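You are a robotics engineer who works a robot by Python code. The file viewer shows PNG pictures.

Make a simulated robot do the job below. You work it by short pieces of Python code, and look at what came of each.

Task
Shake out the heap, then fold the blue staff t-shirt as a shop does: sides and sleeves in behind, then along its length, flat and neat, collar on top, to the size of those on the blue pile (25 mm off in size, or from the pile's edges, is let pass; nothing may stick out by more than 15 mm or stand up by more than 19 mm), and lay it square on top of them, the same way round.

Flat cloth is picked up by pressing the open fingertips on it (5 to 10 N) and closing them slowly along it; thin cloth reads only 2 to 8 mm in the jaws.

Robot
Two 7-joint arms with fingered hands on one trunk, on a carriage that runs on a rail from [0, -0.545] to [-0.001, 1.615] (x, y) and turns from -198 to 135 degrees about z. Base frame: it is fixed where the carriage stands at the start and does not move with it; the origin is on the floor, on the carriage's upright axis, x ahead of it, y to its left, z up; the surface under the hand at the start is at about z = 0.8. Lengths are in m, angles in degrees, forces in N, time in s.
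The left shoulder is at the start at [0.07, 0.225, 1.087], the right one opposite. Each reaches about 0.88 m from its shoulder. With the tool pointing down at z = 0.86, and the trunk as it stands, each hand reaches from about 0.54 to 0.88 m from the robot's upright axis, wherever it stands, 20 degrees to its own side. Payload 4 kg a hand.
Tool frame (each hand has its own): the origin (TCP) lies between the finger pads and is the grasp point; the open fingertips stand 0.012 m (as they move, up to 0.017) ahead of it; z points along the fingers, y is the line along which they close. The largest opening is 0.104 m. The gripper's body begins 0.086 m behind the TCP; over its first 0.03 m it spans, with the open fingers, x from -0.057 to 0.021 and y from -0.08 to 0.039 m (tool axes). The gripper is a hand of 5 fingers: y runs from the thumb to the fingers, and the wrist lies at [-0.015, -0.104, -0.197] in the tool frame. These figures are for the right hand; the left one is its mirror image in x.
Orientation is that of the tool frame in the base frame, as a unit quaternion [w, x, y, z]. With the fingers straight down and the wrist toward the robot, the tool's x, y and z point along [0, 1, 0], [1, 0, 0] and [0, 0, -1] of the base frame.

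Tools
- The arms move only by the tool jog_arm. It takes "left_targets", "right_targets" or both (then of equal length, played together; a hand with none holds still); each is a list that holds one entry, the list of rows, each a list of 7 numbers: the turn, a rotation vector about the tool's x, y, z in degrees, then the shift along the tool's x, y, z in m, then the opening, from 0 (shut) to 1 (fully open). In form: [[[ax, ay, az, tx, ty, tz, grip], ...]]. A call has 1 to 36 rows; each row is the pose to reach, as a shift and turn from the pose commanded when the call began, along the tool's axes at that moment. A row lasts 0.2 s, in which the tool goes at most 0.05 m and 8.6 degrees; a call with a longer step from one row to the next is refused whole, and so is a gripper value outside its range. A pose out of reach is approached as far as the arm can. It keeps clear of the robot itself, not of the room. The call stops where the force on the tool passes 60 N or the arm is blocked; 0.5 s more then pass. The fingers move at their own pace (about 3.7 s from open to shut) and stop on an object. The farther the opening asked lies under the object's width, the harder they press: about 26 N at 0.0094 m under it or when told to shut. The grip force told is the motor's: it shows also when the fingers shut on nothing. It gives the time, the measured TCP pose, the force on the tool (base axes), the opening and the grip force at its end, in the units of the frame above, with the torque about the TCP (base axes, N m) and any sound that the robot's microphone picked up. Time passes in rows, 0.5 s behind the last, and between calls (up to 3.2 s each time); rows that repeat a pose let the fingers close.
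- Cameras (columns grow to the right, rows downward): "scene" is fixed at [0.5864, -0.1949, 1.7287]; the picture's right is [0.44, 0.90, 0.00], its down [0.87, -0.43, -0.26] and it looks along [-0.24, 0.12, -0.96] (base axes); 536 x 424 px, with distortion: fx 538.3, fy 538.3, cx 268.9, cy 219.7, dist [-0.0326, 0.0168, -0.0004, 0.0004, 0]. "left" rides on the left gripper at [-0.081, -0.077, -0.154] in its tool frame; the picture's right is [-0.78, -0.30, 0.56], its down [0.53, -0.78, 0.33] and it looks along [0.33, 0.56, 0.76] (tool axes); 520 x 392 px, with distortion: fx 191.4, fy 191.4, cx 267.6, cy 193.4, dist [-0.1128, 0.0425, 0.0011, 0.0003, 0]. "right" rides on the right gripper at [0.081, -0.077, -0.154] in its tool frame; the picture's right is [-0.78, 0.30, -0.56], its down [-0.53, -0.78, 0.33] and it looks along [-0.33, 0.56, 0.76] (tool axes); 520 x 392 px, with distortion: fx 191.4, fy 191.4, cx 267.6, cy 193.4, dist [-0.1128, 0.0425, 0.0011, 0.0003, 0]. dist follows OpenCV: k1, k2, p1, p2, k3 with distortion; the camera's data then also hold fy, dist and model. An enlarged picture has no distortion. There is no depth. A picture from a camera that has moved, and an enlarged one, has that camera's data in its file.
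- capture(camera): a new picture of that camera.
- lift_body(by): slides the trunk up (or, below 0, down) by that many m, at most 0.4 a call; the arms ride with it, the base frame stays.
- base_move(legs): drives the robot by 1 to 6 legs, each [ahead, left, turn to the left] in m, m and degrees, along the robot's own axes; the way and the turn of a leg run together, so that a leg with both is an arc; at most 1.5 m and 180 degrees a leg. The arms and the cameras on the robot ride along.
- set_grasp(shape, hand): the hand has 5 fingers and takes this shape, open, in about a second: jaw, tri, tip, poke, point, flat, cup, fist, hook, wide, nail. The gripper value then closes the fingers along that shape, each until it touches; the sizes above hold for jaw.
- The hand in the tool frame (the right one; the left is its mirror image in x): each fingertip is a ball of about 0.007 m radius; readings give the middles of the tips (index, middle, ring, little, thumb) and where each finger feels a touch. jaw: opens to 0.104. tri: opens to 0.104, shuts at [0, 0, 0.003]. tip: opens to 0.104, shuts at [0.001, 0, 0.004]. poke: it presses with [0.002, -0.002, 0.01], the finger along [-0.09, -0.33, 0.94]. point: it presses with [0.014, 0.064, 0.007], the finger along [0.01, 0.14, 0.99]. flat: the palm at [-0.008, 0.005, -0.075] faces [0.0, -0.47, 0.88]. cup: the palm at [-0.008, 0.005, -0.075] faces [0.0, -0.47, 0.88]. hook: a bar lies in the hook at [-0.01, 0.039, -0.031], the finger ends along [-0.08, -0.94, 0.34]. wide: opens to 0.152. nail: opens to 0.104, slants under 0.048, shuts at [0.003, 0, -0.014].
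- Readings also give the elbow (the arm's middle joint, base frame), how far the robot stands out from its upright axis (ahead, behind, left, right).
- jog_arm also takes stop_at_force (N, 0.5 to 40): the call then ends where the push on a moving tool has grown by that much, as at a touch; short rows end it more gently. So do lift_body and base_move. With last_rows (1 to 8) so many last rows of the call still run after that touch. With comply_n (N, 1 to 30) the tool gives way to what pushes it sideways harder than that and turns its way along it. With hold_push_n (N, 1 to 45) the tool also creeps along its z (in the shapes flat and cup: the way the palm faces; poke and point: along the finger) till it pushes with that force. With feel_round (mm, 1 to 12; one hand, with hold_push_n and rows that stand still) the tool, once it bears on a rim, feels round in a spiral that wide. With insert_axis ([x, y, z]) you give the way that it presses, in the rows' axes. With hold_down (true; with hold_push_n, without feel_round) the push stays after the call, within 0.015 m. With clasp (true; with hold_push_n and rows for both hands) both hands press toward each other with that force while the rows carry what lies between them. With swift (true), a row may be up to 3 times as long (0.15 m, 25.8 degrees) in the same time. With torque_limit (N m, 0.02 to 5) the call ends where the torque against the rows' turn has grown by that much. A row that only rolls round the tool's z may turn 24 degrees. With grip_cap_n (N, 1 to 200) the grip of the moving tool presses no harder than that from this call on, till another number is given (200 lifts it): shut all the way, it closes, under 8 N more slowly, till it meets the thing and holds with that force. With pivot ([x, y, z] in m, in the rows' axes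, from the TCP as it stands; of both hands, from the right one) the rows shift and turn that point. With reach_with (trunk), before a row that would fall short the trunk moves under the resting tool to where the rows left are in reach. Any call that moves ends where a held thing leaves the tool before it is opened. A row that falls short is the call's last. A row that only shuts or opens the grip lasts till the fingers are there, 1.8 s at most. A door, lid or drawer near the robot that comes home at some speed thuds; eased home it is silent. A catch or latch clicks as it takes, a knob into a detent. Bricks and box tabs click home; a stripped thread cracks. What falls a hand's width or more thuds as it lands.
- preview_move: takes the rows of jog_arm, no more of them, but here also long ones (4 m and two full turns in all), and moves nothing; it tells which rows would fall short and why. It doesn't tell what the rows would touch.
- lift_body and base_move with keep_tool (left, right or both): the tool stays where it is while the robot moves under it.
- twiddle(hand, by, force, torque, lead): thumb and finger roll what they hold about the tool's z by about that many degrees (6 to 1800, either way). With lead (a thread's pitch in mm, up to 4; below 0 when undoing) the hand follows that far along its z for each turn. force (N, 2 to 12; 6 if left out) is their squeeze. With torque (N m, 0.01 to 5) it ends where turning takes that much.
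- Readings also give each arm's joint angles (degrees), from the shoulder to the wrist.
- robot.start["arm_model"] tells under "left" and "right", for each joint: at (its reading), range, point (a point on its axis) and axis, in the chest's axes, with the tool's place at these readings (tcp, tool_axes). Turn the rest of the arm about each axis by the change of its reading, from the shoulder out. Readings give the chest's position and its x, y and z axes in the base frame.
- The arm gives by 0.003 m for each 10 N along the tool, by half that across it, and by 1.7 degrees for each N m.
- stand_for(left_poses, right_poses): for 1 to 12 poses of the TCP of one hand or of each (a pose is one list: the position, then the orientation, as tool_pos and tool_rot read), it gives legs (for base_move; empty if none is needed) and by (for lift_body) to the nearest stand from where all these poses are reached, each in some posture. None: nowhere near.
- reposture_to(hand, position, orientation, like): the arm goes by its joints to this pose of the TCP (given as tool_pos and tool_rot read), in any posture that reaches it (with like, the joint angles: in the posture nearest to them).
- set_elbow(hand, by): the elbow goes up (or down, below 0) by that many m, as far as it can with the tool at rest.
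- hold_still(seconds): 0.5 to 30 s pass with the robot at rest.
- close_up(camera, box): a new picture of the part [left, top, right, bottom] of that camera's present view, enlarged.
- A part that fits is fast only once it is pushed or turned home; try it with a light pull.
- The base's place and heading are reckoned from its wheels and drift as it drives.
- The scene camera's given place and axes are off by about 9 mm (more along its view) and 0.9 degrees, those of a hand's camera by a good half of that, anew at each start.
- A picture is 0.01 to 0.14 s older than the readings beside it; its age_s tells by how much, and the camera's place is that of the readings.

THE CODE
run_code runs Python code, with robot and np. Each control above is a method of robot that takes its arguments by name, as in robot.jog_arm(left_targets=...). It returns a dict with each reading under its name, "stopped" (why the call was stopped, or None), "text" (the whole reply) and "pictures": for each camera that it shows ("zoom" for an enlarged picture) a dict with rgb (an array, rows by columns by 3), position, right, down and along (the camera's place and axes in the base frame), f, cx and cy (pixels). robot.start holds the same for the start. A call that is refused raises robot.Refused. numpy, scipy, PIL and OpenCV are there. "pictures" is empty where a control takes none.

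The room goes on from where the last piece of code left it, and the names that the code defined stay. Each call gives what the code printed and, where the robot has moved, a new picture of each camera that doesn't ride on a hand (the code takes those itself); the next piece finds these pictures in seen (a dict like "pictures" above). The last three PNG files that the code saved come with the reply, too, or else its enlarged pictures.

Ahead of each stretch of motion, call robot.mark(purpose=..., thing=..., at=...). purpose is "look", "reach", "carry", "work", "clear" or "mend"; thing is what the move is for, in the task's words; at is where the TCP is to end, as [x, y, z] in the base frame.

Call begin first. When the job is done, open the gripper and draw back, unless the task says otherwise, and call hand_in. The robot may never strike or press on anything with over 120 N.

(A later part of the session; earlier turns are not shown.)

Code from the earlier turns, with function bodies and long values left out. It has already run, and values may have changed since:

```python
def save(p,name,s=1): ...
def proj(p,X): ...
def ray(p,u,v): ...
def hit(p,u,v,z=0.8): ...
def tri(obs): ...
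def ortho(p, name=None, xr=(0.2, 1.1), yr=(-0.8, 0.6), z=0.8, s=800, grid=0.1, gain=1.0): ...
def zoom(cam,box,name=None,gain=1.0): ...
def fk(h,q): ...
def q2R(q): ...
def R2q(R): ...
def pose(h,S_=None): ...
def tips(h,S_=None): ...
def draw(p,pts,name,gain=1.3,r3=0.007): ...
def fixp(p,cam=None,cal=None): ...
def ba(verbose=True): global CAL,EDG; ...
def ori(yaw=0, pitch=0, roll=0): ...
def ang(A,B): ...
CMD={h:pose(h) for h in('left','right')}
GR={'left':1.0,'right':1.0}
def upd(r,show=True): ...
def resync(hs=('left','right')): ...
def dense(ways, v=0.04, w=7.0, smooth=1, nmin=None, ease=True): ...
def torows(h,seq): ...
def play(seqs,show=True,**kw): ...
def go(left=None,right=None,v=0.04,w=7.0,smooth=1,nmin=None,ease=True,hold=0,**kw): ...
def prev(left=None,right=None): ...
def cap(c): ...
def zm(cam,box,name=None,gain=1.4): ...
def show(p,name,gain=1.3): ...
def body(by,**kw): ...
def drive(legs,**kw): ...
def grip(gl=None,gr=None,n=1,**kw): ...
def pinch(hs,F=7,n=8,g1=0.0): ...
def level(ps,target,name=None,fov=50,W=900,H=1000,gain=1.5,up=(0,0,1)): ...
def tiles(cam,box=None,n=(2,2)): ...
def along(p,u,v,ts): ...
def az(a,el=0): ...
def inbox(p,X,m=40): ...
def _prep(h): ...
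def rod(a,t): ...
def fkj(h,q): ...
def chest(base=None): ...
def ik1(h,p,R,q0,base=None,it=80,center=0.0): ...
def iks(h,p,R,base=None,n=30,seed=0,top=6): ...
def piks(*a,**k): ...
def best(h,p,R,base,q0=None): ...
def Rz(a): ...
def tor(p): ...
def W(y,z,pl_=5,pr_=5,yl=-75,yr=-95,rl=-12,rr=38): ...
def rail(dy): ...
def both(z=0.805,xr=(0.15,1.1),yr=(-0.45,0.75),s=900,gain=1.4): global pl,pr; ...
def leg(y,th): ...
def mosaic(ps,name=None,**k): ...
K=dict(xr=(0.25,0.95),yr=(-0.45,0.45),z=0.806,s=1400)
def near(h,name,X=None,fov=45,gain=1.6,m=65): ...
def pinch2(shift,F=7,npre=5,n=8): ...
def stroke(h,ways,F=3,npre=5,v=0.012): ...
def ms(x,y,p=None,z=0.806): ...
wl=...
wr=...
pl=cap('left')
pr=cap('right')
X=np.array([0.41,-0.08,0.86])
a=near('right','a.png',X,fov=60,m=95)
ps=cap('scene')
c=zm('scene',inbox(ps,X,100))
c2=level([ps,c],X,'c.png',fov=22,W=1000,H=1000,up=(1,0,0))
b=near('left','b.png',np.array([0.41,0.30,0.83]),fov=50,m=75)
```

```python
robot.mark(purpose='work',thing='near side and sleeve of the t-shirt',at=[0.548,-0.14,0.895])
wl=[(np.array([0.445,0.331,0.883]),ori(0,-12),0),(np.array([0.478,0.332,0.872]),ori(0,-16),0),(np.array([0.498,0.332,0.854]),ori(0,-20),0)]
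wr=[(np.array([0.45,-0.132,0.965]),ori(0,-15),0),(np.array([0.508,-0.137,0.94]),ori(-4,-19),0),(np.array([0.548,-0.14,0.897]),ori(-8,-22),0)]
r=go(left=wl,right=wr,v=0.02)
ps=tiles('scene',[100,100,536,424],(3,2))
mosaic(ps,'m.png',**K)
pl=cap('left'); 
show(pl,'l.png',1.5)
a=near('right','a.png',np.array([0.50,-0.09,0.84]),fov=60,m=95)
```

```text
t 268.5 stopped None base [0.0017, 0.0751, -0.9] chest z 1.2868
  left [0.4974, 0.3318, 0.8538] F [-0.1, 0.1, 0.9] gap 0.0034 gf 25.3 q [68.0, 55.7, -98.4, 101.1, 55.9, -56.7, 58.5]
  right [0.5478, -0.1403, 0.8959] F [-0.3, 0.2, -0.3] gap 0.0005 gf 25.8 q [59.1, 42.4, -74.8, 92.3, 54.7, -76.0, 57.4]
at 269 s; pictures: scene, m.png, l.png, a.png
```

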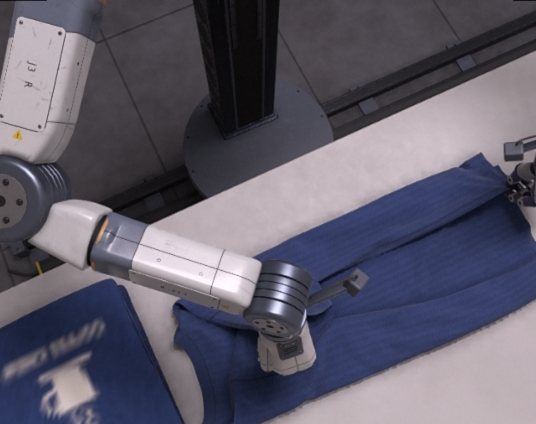

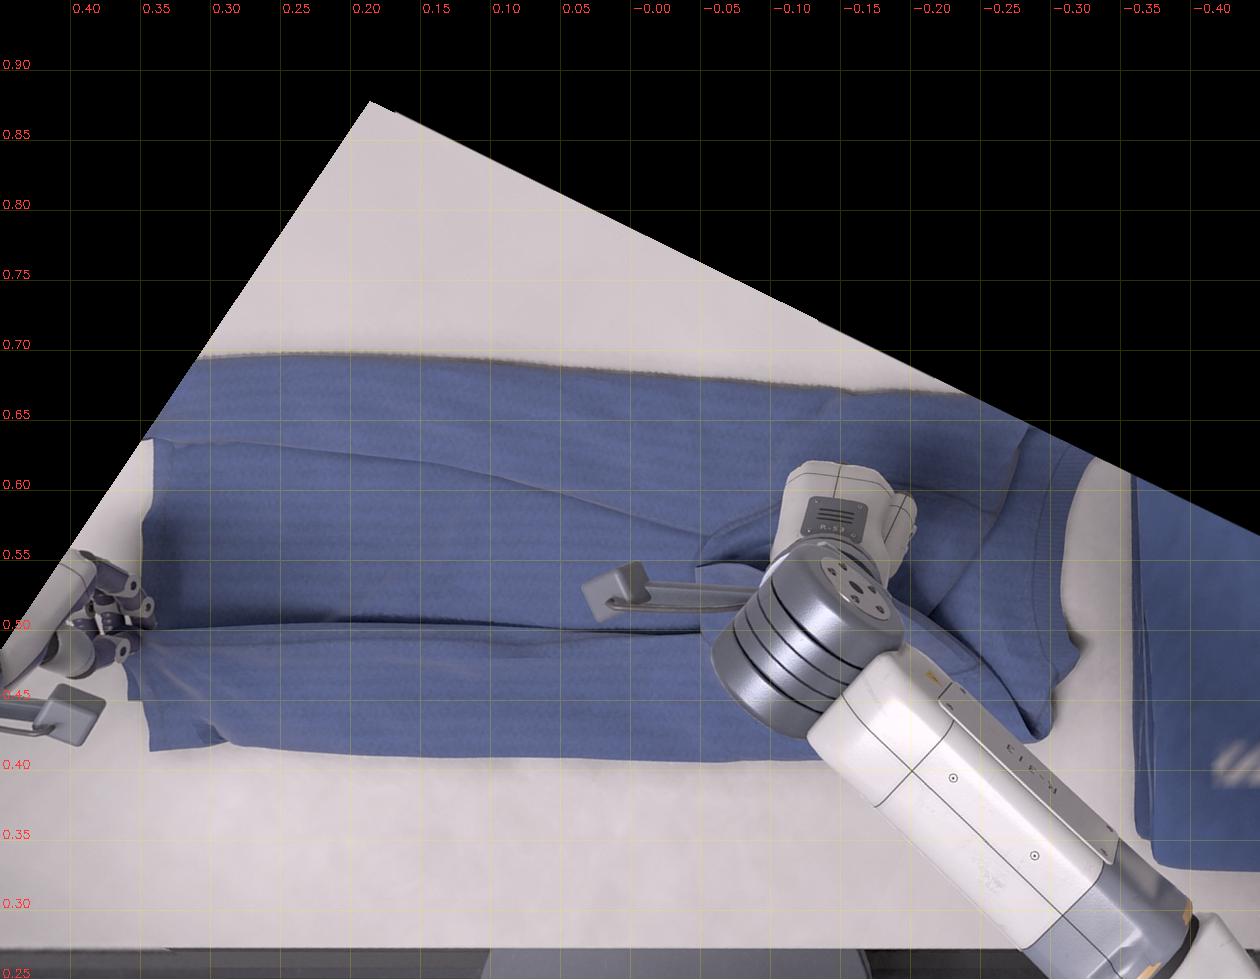

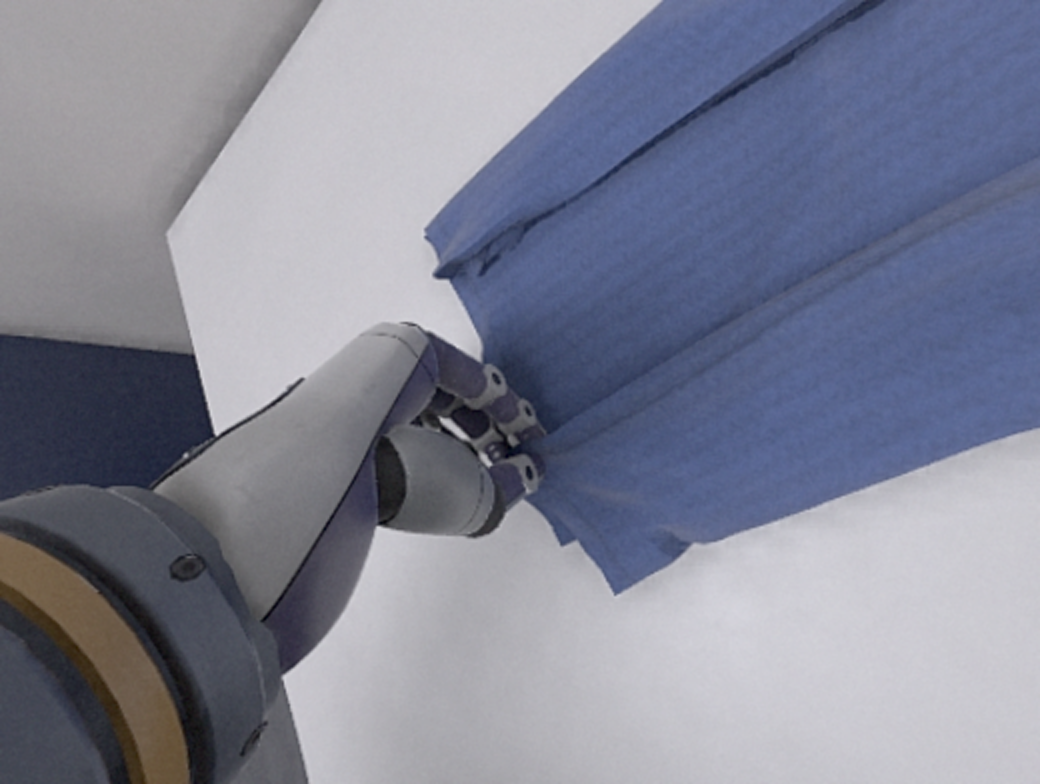

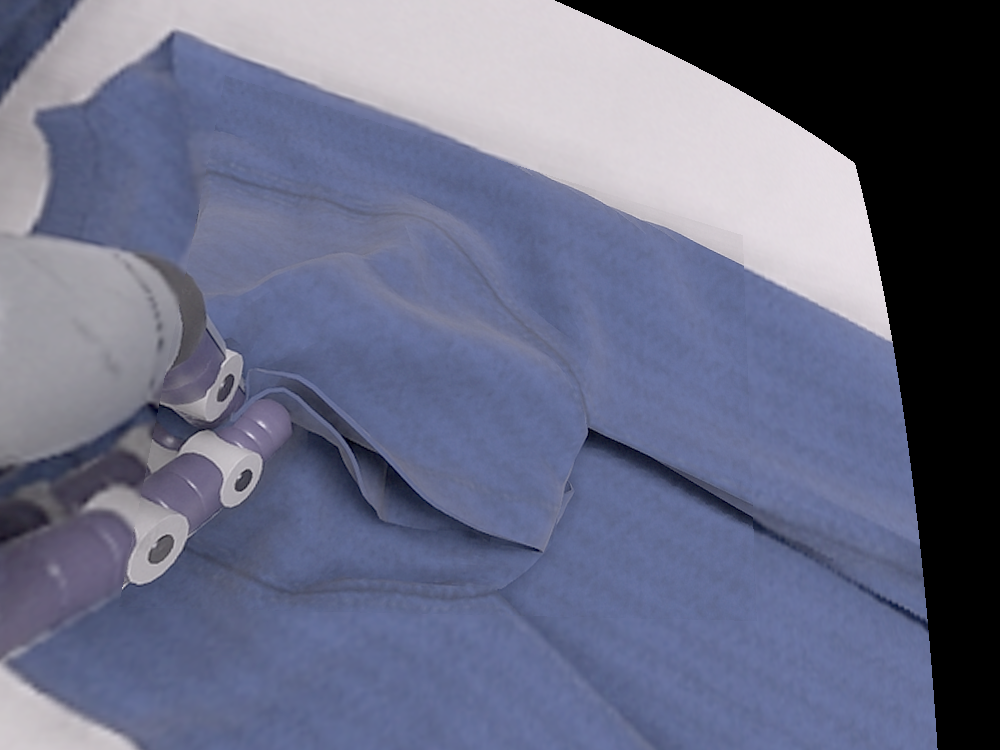

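```python
ps=tiles('right',[130,40,400,392],(2,2))
mosaic(ps,'m.png',xr=(0.3,0.8),yr=(-0.45,0.45),z=0.812,s=1400)
for u,v in [(175,32),(300,80),(430,130),(640,218),(885,340),(38,115),(8,662),(140,748)]: print(hit(a,u,v,0.812))
```

```text
[ 0.42098096 -0.29688422  0.812     ]
[ 0.4161521  -0.23371182  0.812     ]
[ 0.41136526 -0.17062164  0.812     ]
[ 0.40704442 -0.07258956  0.812     ]
[0.41006317 0.03627475 0.812     ]
[ 0.48412922 -0.32557285  0.812     ]
[ 0.66827213 -0.19950837  0.812     ]
[ 0.66931794 -0.14189183  0.812     ]
at 269 s; pictures: m.png
```

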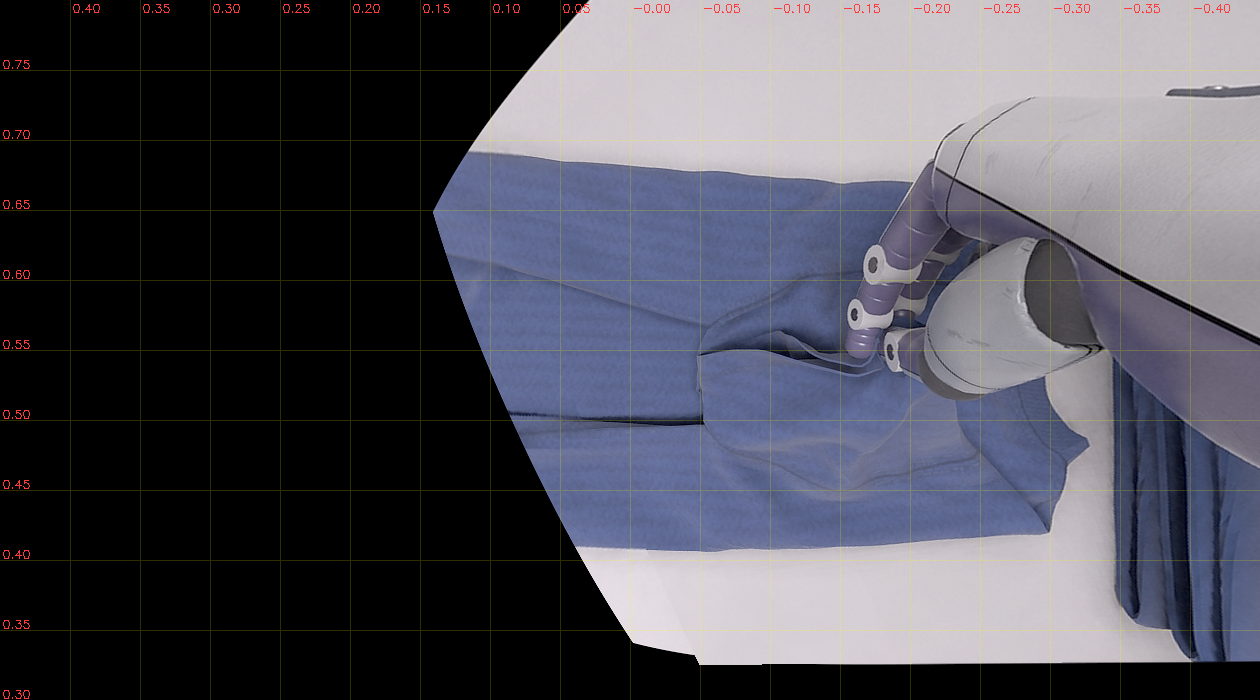

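```python
robot.mark(purpose='work',thing='near side and sleeve of the t-shirt',at=[0.548,-0.163,0.845])
wl=[(np.array([0.502,0.332,0.843]),ori(0,-21),0),(np.array([0.507,0.332,0.832]),ori(0,-22),0)]
wr=[(np.array([0.541,-0.156,0.876]),ori(-8,-23),0),(np.array([0.546,-0.163,0.848]),ori(-8,-24),0)]
r=go(left=wl,right=wr,v=0.01)
ps=tiles('right',[130,40,400,392],(2,2))
mosaic(ps,'m.png',xr=(0.3,0.8),yr=(-0.45,0.45),z=0.812,s=1400)
a=near('right','a.png',np.array([0.49,-0.12,0.83]),fov=70,m=105)
```

```text
t 270.7 stopped None base [0.0017, 0.075, -0.9] chest z 1.2875
  left [0.5064, 0.3315, 0.8317] F [-0.2, 0.2, 1.0] gap 0.0034 gf 26.5 q [67.5, 52.2, -99.9, 95.1, 58.5, -55.1, 56.0]
  right [0.5459, -0.1631, 0.8469] F [0.2, 0.1, -0.1] gap 0.0005 gf 25.7 q [55.2, 42.1, -75.5, 85.9, 54.4, -70.6, 53.1]
at 271 s; pictures: scene, m.png, a.png
```

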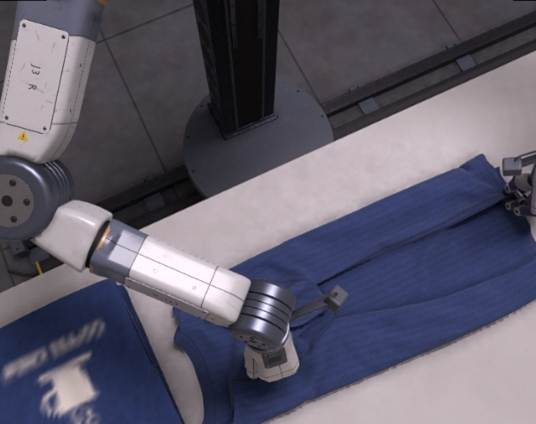

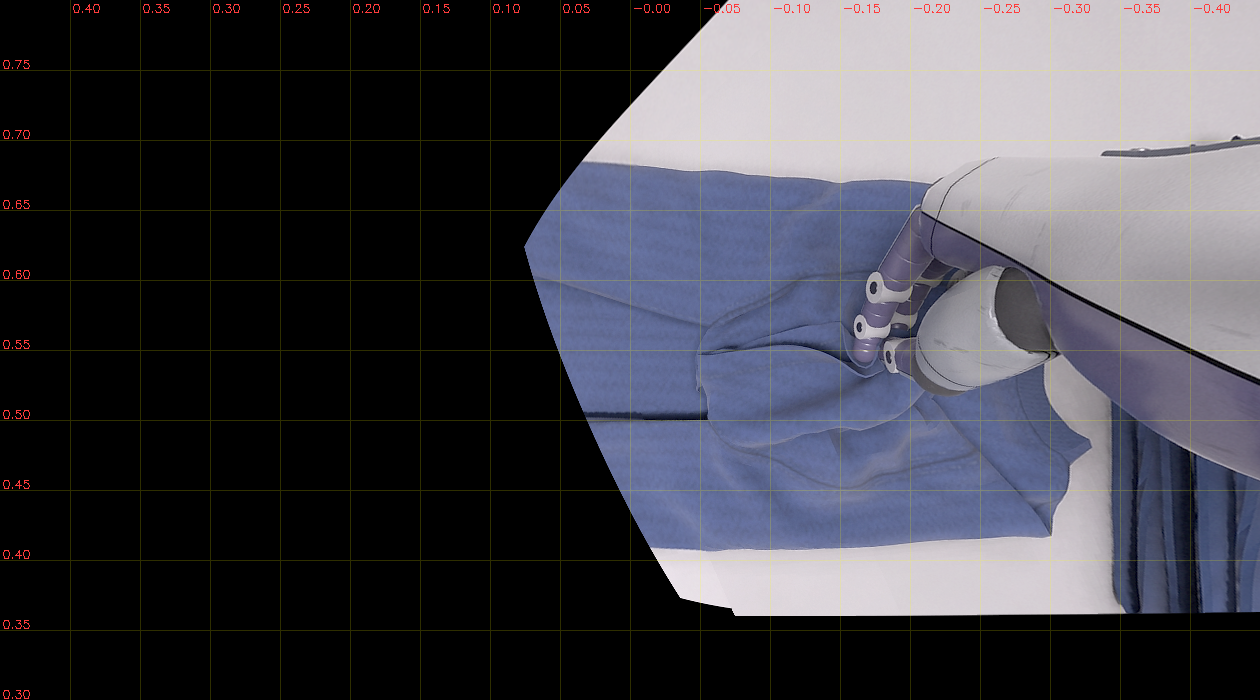

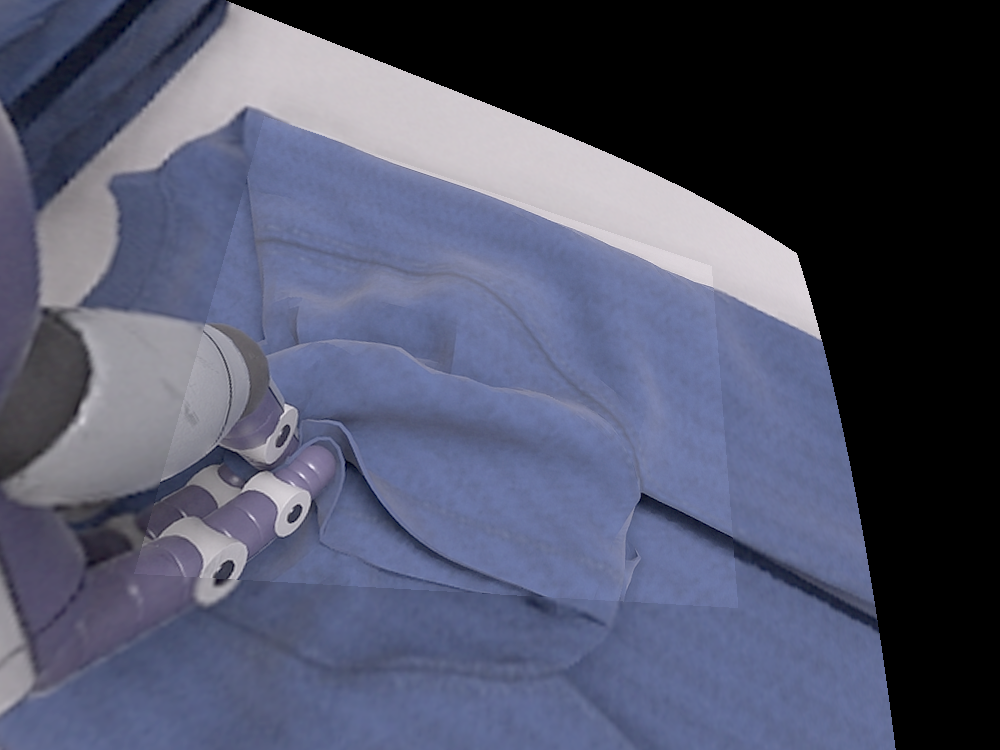

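```python
robot.mark(purpose='work',thing='near sleeve of the t-shirt',at=[0.562,-0.150,0.845])
r=go(right=[(np.array([0.562,-0.150,0.845]),ori(-8,-24),0)],left=[(np.array([0.508,0.332,0.829]),ori(0,-22),0)],v=0.01)
robot.mark(purpose='clear',thing='near side of the t-shirt',at=[0.58,-0.17,0.89])
r=grip(gl=.3,gr=.3,n=3)
wl=[(np.array([0.513,0.333,0.855]),ori(0,-20),.3),(np.array([0.51,0.34,0.895]),ori(0,-12),.3),(np.array([0.50,0.345,0.91]),ori(0,-5),.3)]
wr=[(np.array([0.570,-0.150,0.872]),ori(-8,-22),.3),(np.array([0.59,-0.195,0.895]),ori(-3,-10),.28),(np.array([0.602,-0.235,0.875]),ori(0,-2),.27)]
r=go(left=wl,right=wr,v=0.025)
ps=tiles('scene',[100,100,536,424],(3,2))
mosaic(ps,'m.png',**K)
a=near('right','a.png',np.array([0.57,-0.2,0.82]),fov=70,m=105)
pl=cap('left'); show(pl,'l.png',1.5)
```

```text
t 272.0 stopped None base [0.0017, 0.075, -0.9] chest z 1.2872
  left [0.5078, 0.3318, 0.8287] F [0.0, 0.3, 1.0] gap 0.0034 gf 26.2 q [67.2, 51.9, -99.9, 94.4, 58.4, -54.7, 55.9]
  right [0.5624, -0.1501, 0.8445] F [-0.4, 0.3, -0.3] gap 0.0005 gf 25.7 q [57.1, 38.6, -76.8, 81.1, 55.8, -70.2, 52.0]
t 273.3 stopped None base [0.0017, 0.075, -0.9] chest z 1.2872
  left [0.5078, 0.3319, 0.8288] F [0.1, 0.4, 1.1] gap 0.0335 gf 0.0 q [67.2, 51.9, -99.9, 94.4, 58.5, -54.7, 55.8]
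  right [0.5622, -0.1503, 0.8442] F [-0.6, 0.4, -0.1] gap 0.0315 gf 0.0 q [57.0, 38.6, -76.8, 81.2, 55.7, -70.1, 52.1]
t 275.3 stopped None base [0.0017, 0.075, -0.9] chest z 1.2872
  left [0.4993, 0.3444, 0.9097] F [0.4, 0.5, 0.5] gap 0.0335 gf 0.0 q [67.9, 65.5, -95.7, 115.4, 38.5, -55.3, 69.2]
  right [0.6019, -0.2355, 0.8743] F [-0.2, 0.0, 0.0] gap 0.0281 gf 0.0 q [53.0, 52.8, -73.8, 89.8, 41.8, -49.6, 48.1]
at 275 s; pictures: scene, m.png, a.png, l.png
```

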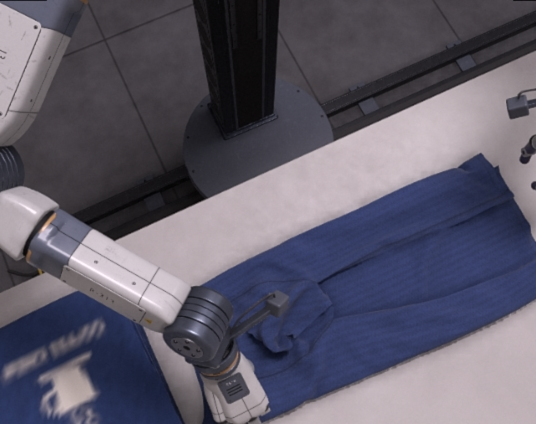

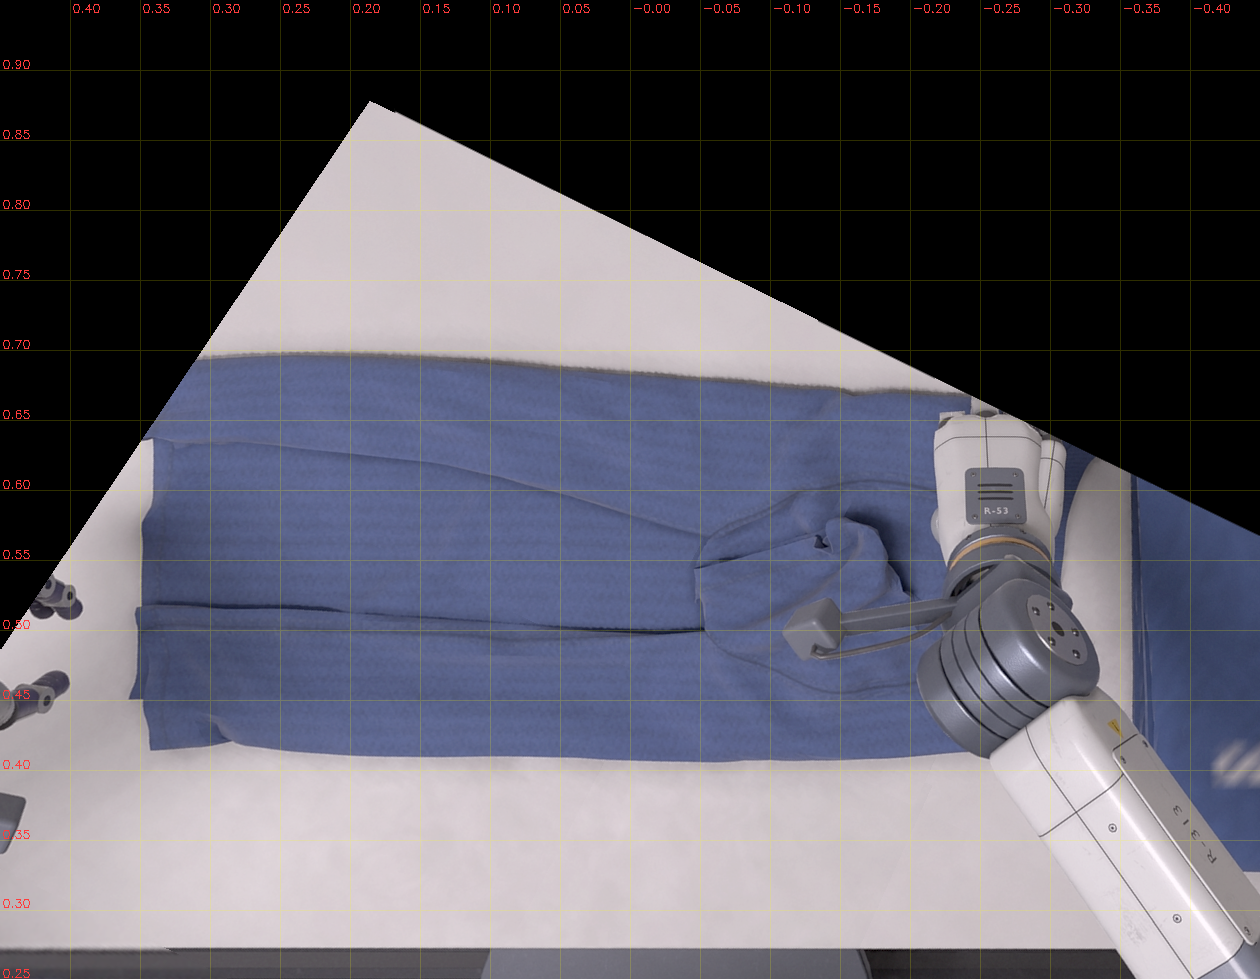

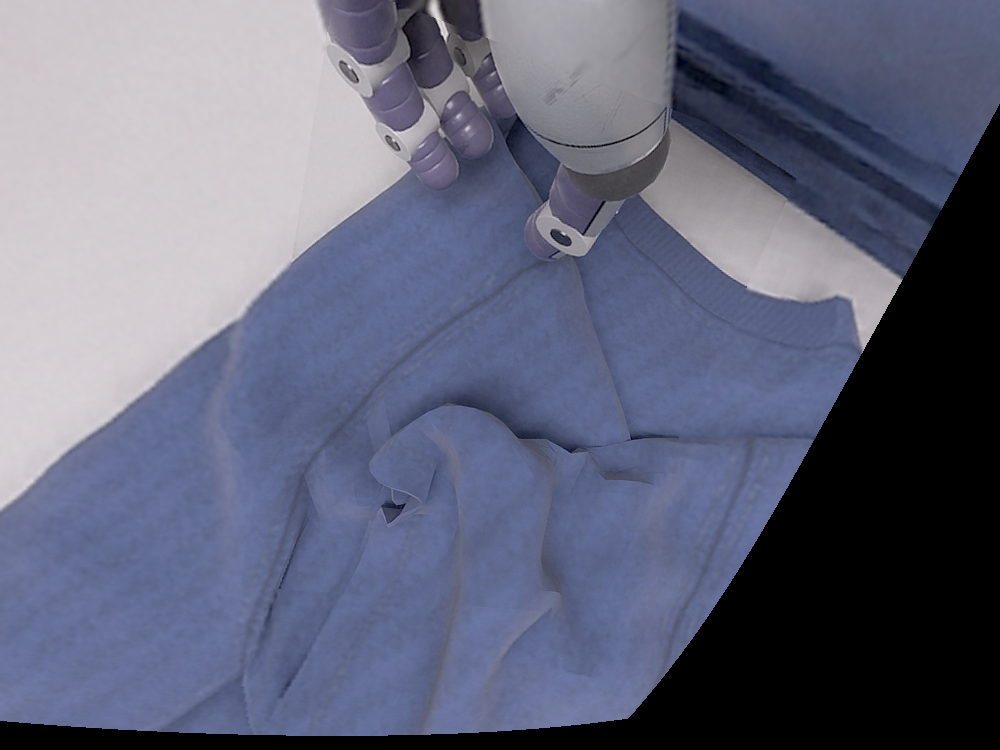

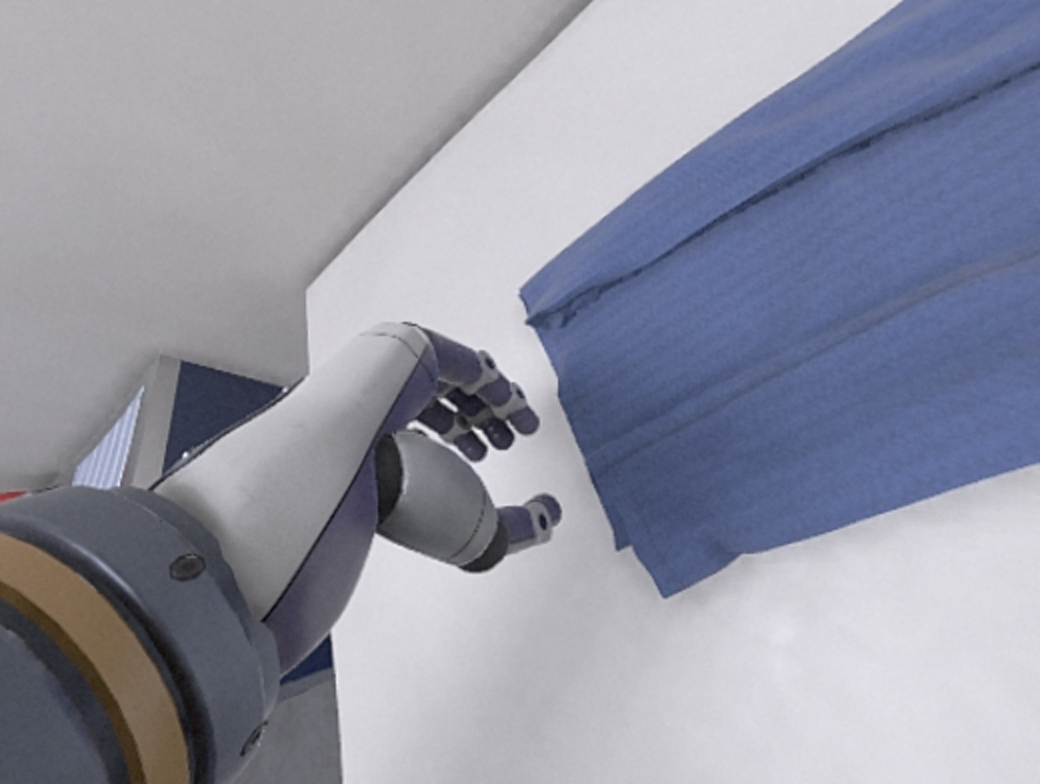

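```python
for u,v in [(570,260),(505,145),(630,438),(410,172),(290,268),(240,320),(400,368),(460,315)]: print(hit(a,u,v,0.815))
X=np.array([0.55,-0.15,0.83])
ps=cap('scene'); c=zm('scene',inbox(ps,X,70)); c2=level([ps,c],X,'c.png',fov=14,W=1000,H=1000,up=(1,0,0))
```

```text
[ 0.58233141 -0.25880063  0.815     ]
[ 0.64099845 -0.28297883  0.815     ]
[ 0.51580515 -0.21587574  0.815     ]
[ 0.66342402 -0.24416027  0.815     ]
[ 0.66896136 -0.17650699  0.815     ]
[ 0.66709528 -0.14668066  0.815     ]
[ 0.60306919 -0.17614254  0.815     ]
[ 0.60044366 -0.2091126   0.815     ]
at 275 s; pictures: c.png
```

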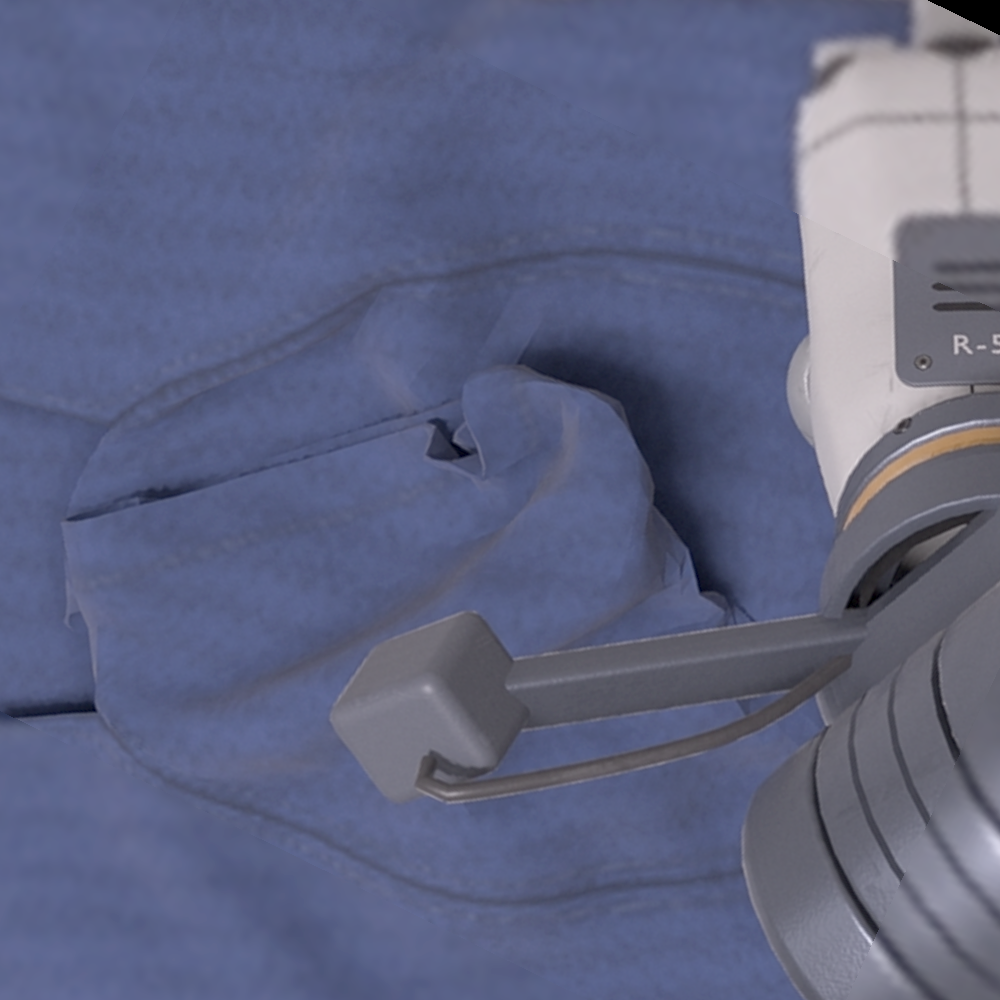

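```python
print(tri([(a,450,405),(c2,600,395)]),tri([(a,385,525),(c2,430,457)]),tri([(a,283,697),(c2,66,522)]))
robot.mark(purpose='mend',thing='far shoulder fold of the t-shirt',at=[0.602,-0.236,0.822])
r=go(right=[(np.array([0.602,-0.236,0.829]),ori(0,-1),.27)],v=0.02,ease=False)
r=pinch2({'right':[0.003,0,0]},F=4,npre=4,n=7)
a=near('right','a.png',None,fov=50,m=75)
```

```text
(array([ 0.57305175, -0.17464324,  0.84137871]), [np.float64(0.0018429969489445525), np.float64(0.0018429969489444802)]) (array([ 0.55985761, -0.13472821,  0.84974461]), [np.float64(0.0009527909106272024), np.float64(0.0009527909106272599)]) (array([ 0.54762252, -0.04436129,  0.77848693]), [np.float64(0.005481184048822859), np.float64(0.005481184048822869)])
t 276.3 stopped None base [0.0017, 0.075, -0.9] chest z 1.2871
  left [0.4994, 0.3445, 0.9094] F [0.1, 0.4, 0.4] gap 0.0335 gf 0.0 q [67.9, 65.5, -95.7, 115.4, 38.6, -55.3, 69.1]
  right [0.6018, -0.2361, 0.8278] F [-0.4, 0.1, 0.0] gap 0.0281 gf 0.1 q [50.1, 50.2, -76.2, 84.4, 37.8, -43.6, 50.7]
t 281.4 stopped stopped in row 14 (right hand): the held thing left the tool; the commanded pose is now the measured one base [0.0017, 0.0751, -0.9] chest z 1.2871
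  left [0.4989, 0.3448, 0.9096] F [0.3, 0.5, 0.5] gap 0.0335 gf 0.0 q [67.9, 65.5, -95.7, 115.3, 38.6, -55.3, 69.1]
  right [0.6055, -0.2369, 0.8155] F [0.6, -0.3, 5.8] gap 0.0 gf 0.1 q [49.1, 48.8, -76.0, 81.7, 36.9, -41.7, 50.5]
right [[0.0061, 0.0074, 0.0056], [-0.0111, 0.0045, 0.0037], [-0.0274, 0.0012, -0.0007], [-0.0435, 0.0016, -0.0121], [0.0, -0.0029, 0.0018]]
at 281 s; pictures: scene, a.png
```

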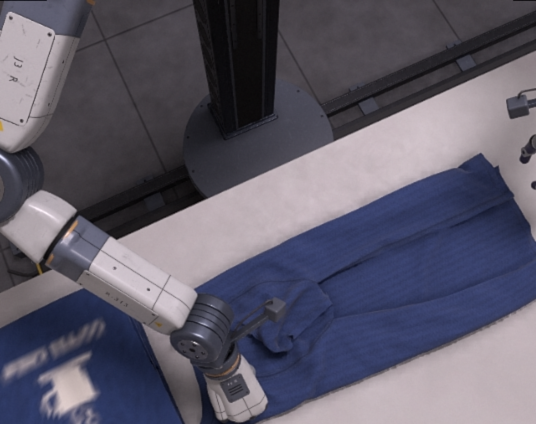

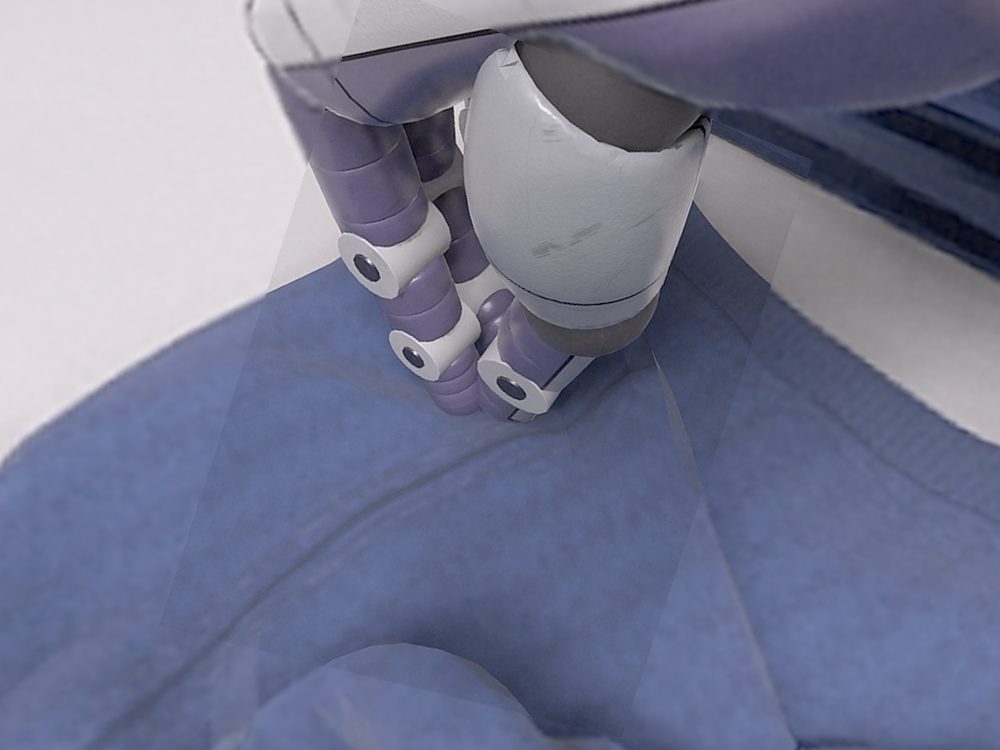

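```python
resync(['right']); GR['right']=0
r=go(right=[(np.array([0.603,-0.236,0.830]),ori(0,-1),0.05),(np.array([0.602,-0.236,0.830]),ori(0,-1),.40),(np.array([0.602,-0.236,0.824]),ori(0,-1),.40)],v=0.015,ease=False,smooth=0)
r=pinch2({'right':[0.004,0,0]},F=7,npre=4,n=9)
a=near('right','a.png',None,fov=50,m=75)
```

```text
t 284.3 stopped None base [0.0017, 0.075, -0.9] chest z 1.2871
  left [0.4995, 0.3446, 0.9094] F [0.6, 0.3, 0.3] gap 0.0335 gf 0.1 q [67.9, 65.5, -95.7, 115.4, 38.6, -55.3, 69.1]
  right [0.6015, -0.235, 0.8215] F [0.1, 0.0, -0.1] gap 0.0406 gf 0.1 q [49.1, 49.6, -75.5, 83.8, 36.7, -43.0, 50.9]
t 288.5 stopped None base [0.0017, 0.075, -0.9] chest z 1.2871
  left [0.4986, 0.3446, 0.9099] F [0.4, 0.4, 0.4] gap 0.0335 gf 0.0 q [67.9, 65.5, -95.7, 115.3, 38.6, -55.3, 69.1]
  right [0.6063, -0.2371, 0.8147] F [-0.4, -1.0, 8.3] gap 0.0057 gf 25.9 q [48.7, 48.5, -75.3, 81.4, 36.6, -41.7, 50.2]
right [[0.007, 0.0106, 0.0037], [-0.0109, 0.0069, 0.0019], [-0.0287, 0.0069, -0.0007], [-0.0421, 0.0064, -0.0125], [0.0036, -0.0031, 0.0005]]
at 289 s; pictures: scene, a.png
```

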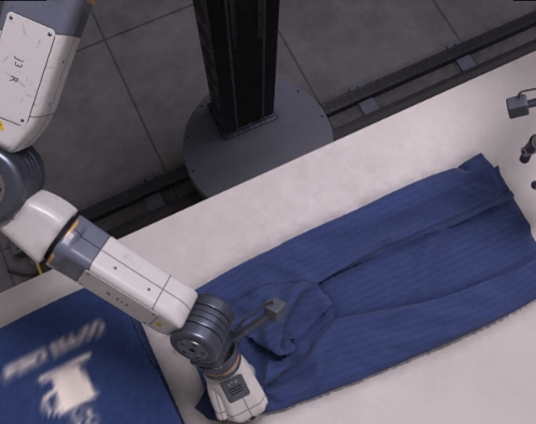

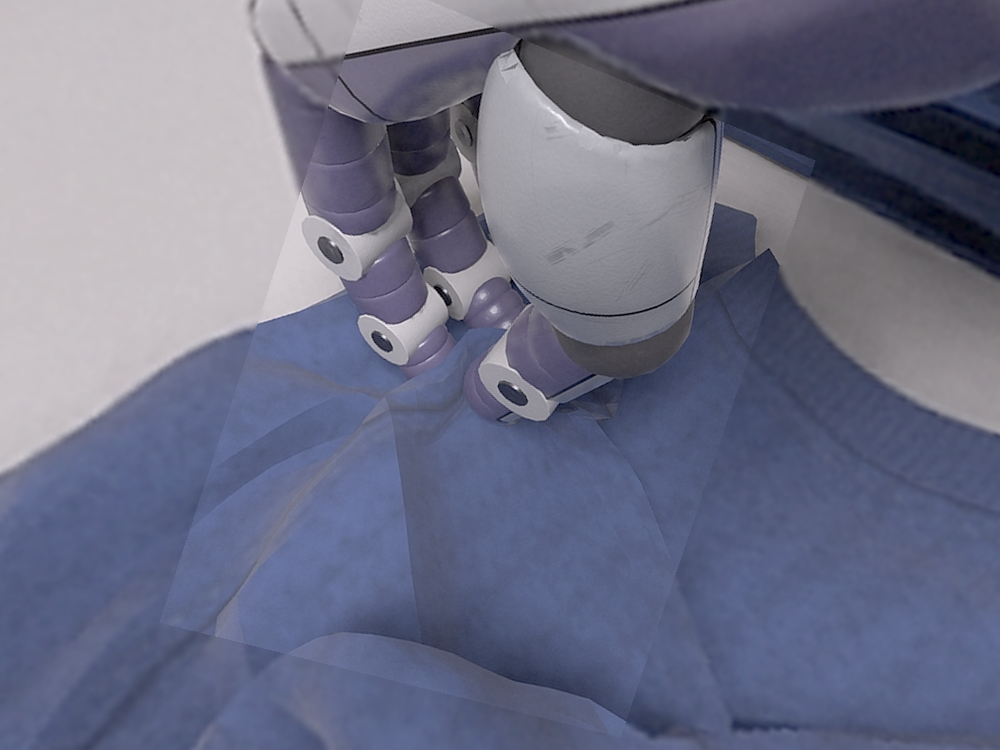

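```python
ps=tiles('scene',[100,100,536,424],(3,2))
mosaic(ps,'m.png',**K)
for u,v in [(770,250),(755,215),(345,293),(250,330),(1000,435)]: print(hit(a,u,v,0.81))
pr=cap('right'); show(pr,'r.png',1.5)
```

```text
[ 0.58448472 -0.31602518  0.81      ]
[ 0.59438492 -0.32417104  0.81      ]
[ 0.6535698  -0.23094445  0.81      ]
[ 0.66134876 -0.20765943  0.81      ]
[ 0.51727128 -0.3034251   0.81      ]
at 289 s; pictures: m.png, r.png
```

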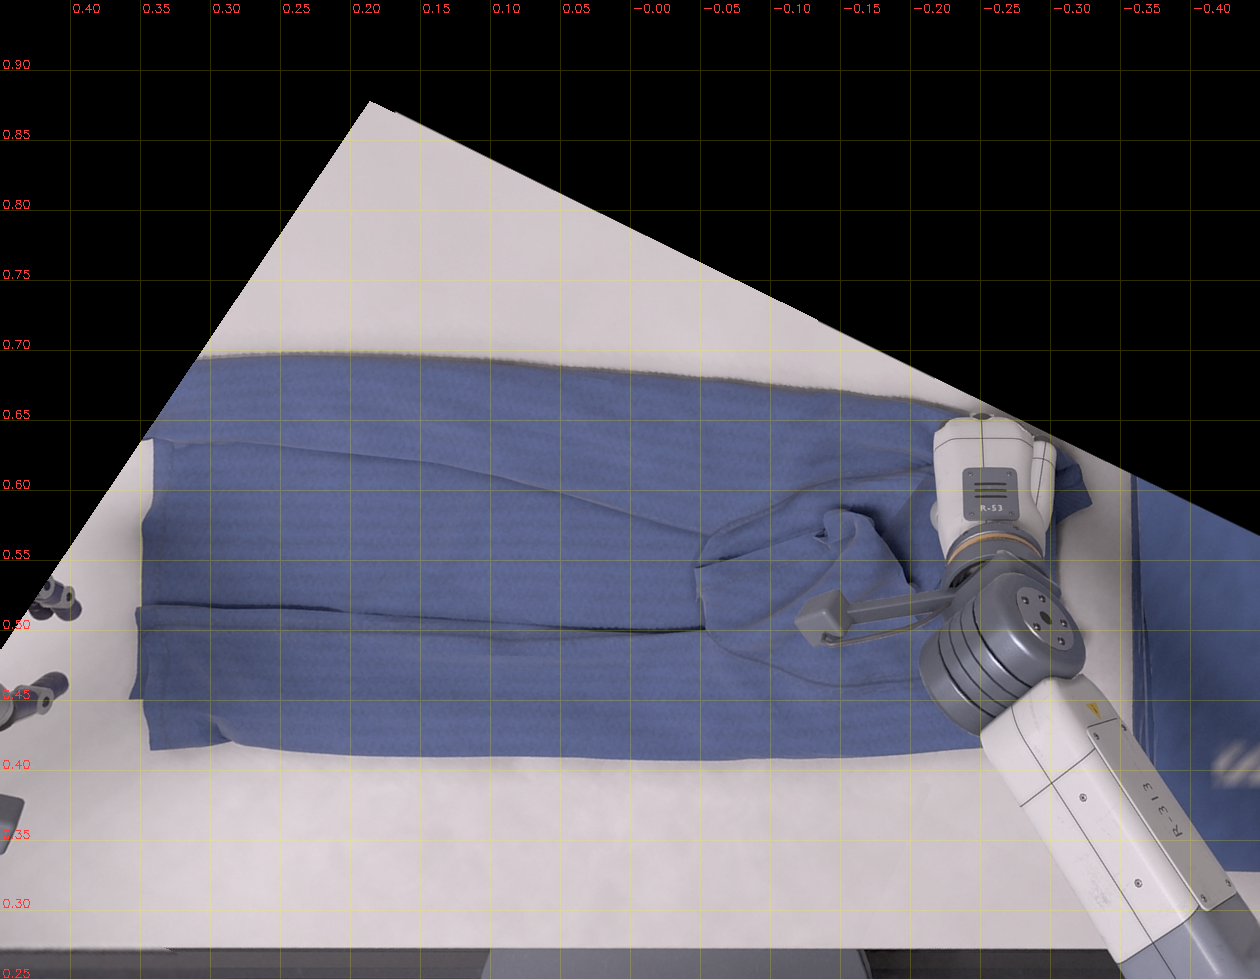

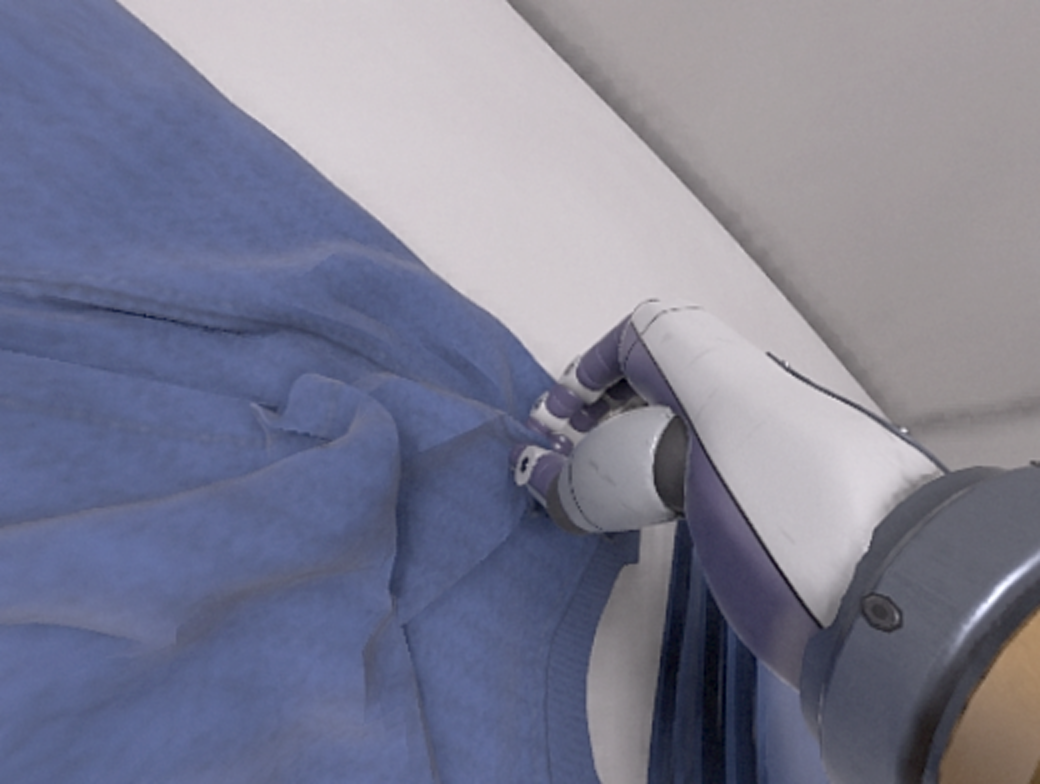

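```python
CMD['right']=(CMD['right'][0]-np.array([0,0,0.004]),CMD['right'][1])
robot.mark(purpose='mend',thing='far shoulder fold of the t-shirt',at=[0.63,-0.238,0.85])
r=go(right=[(np.array([0.609,-0.237,0.832]),ori(0,-1),0),(np.array([0.630,-0.238,0.848]),ori(0,-6),0)],v=0.012)
resync(['right'])
ps=tiles('scene',[100,100,536,424],(3,2))
mosaic(ps,'m.png',**K)
a=near('right','a.png',np.array([0.61,-0.24,0.82]),fov=60,m=90)
```

```text
t 291.1 stopped None base [0.0017, 0.0751, -0.9] chest z 1.2871
  left [0.4994, 0.3446, 0.9095] F [0.2, 0.5, 0.5] gap 0.0335 gf 0.1 q [67.9, 65.5, -95.7, 115.4, 38.7, -55.3, 69.1]
  right [0.6289, -0.2366, 0.8479] F [-0.3, 0.6, -0.2] gap 0.0029 gf 26.0 q [55.4, 45.9, -75.3, 76.9, 49.2, -48.9, 39.8]
at 291 s; pictures: scene, m.png, a.png
```

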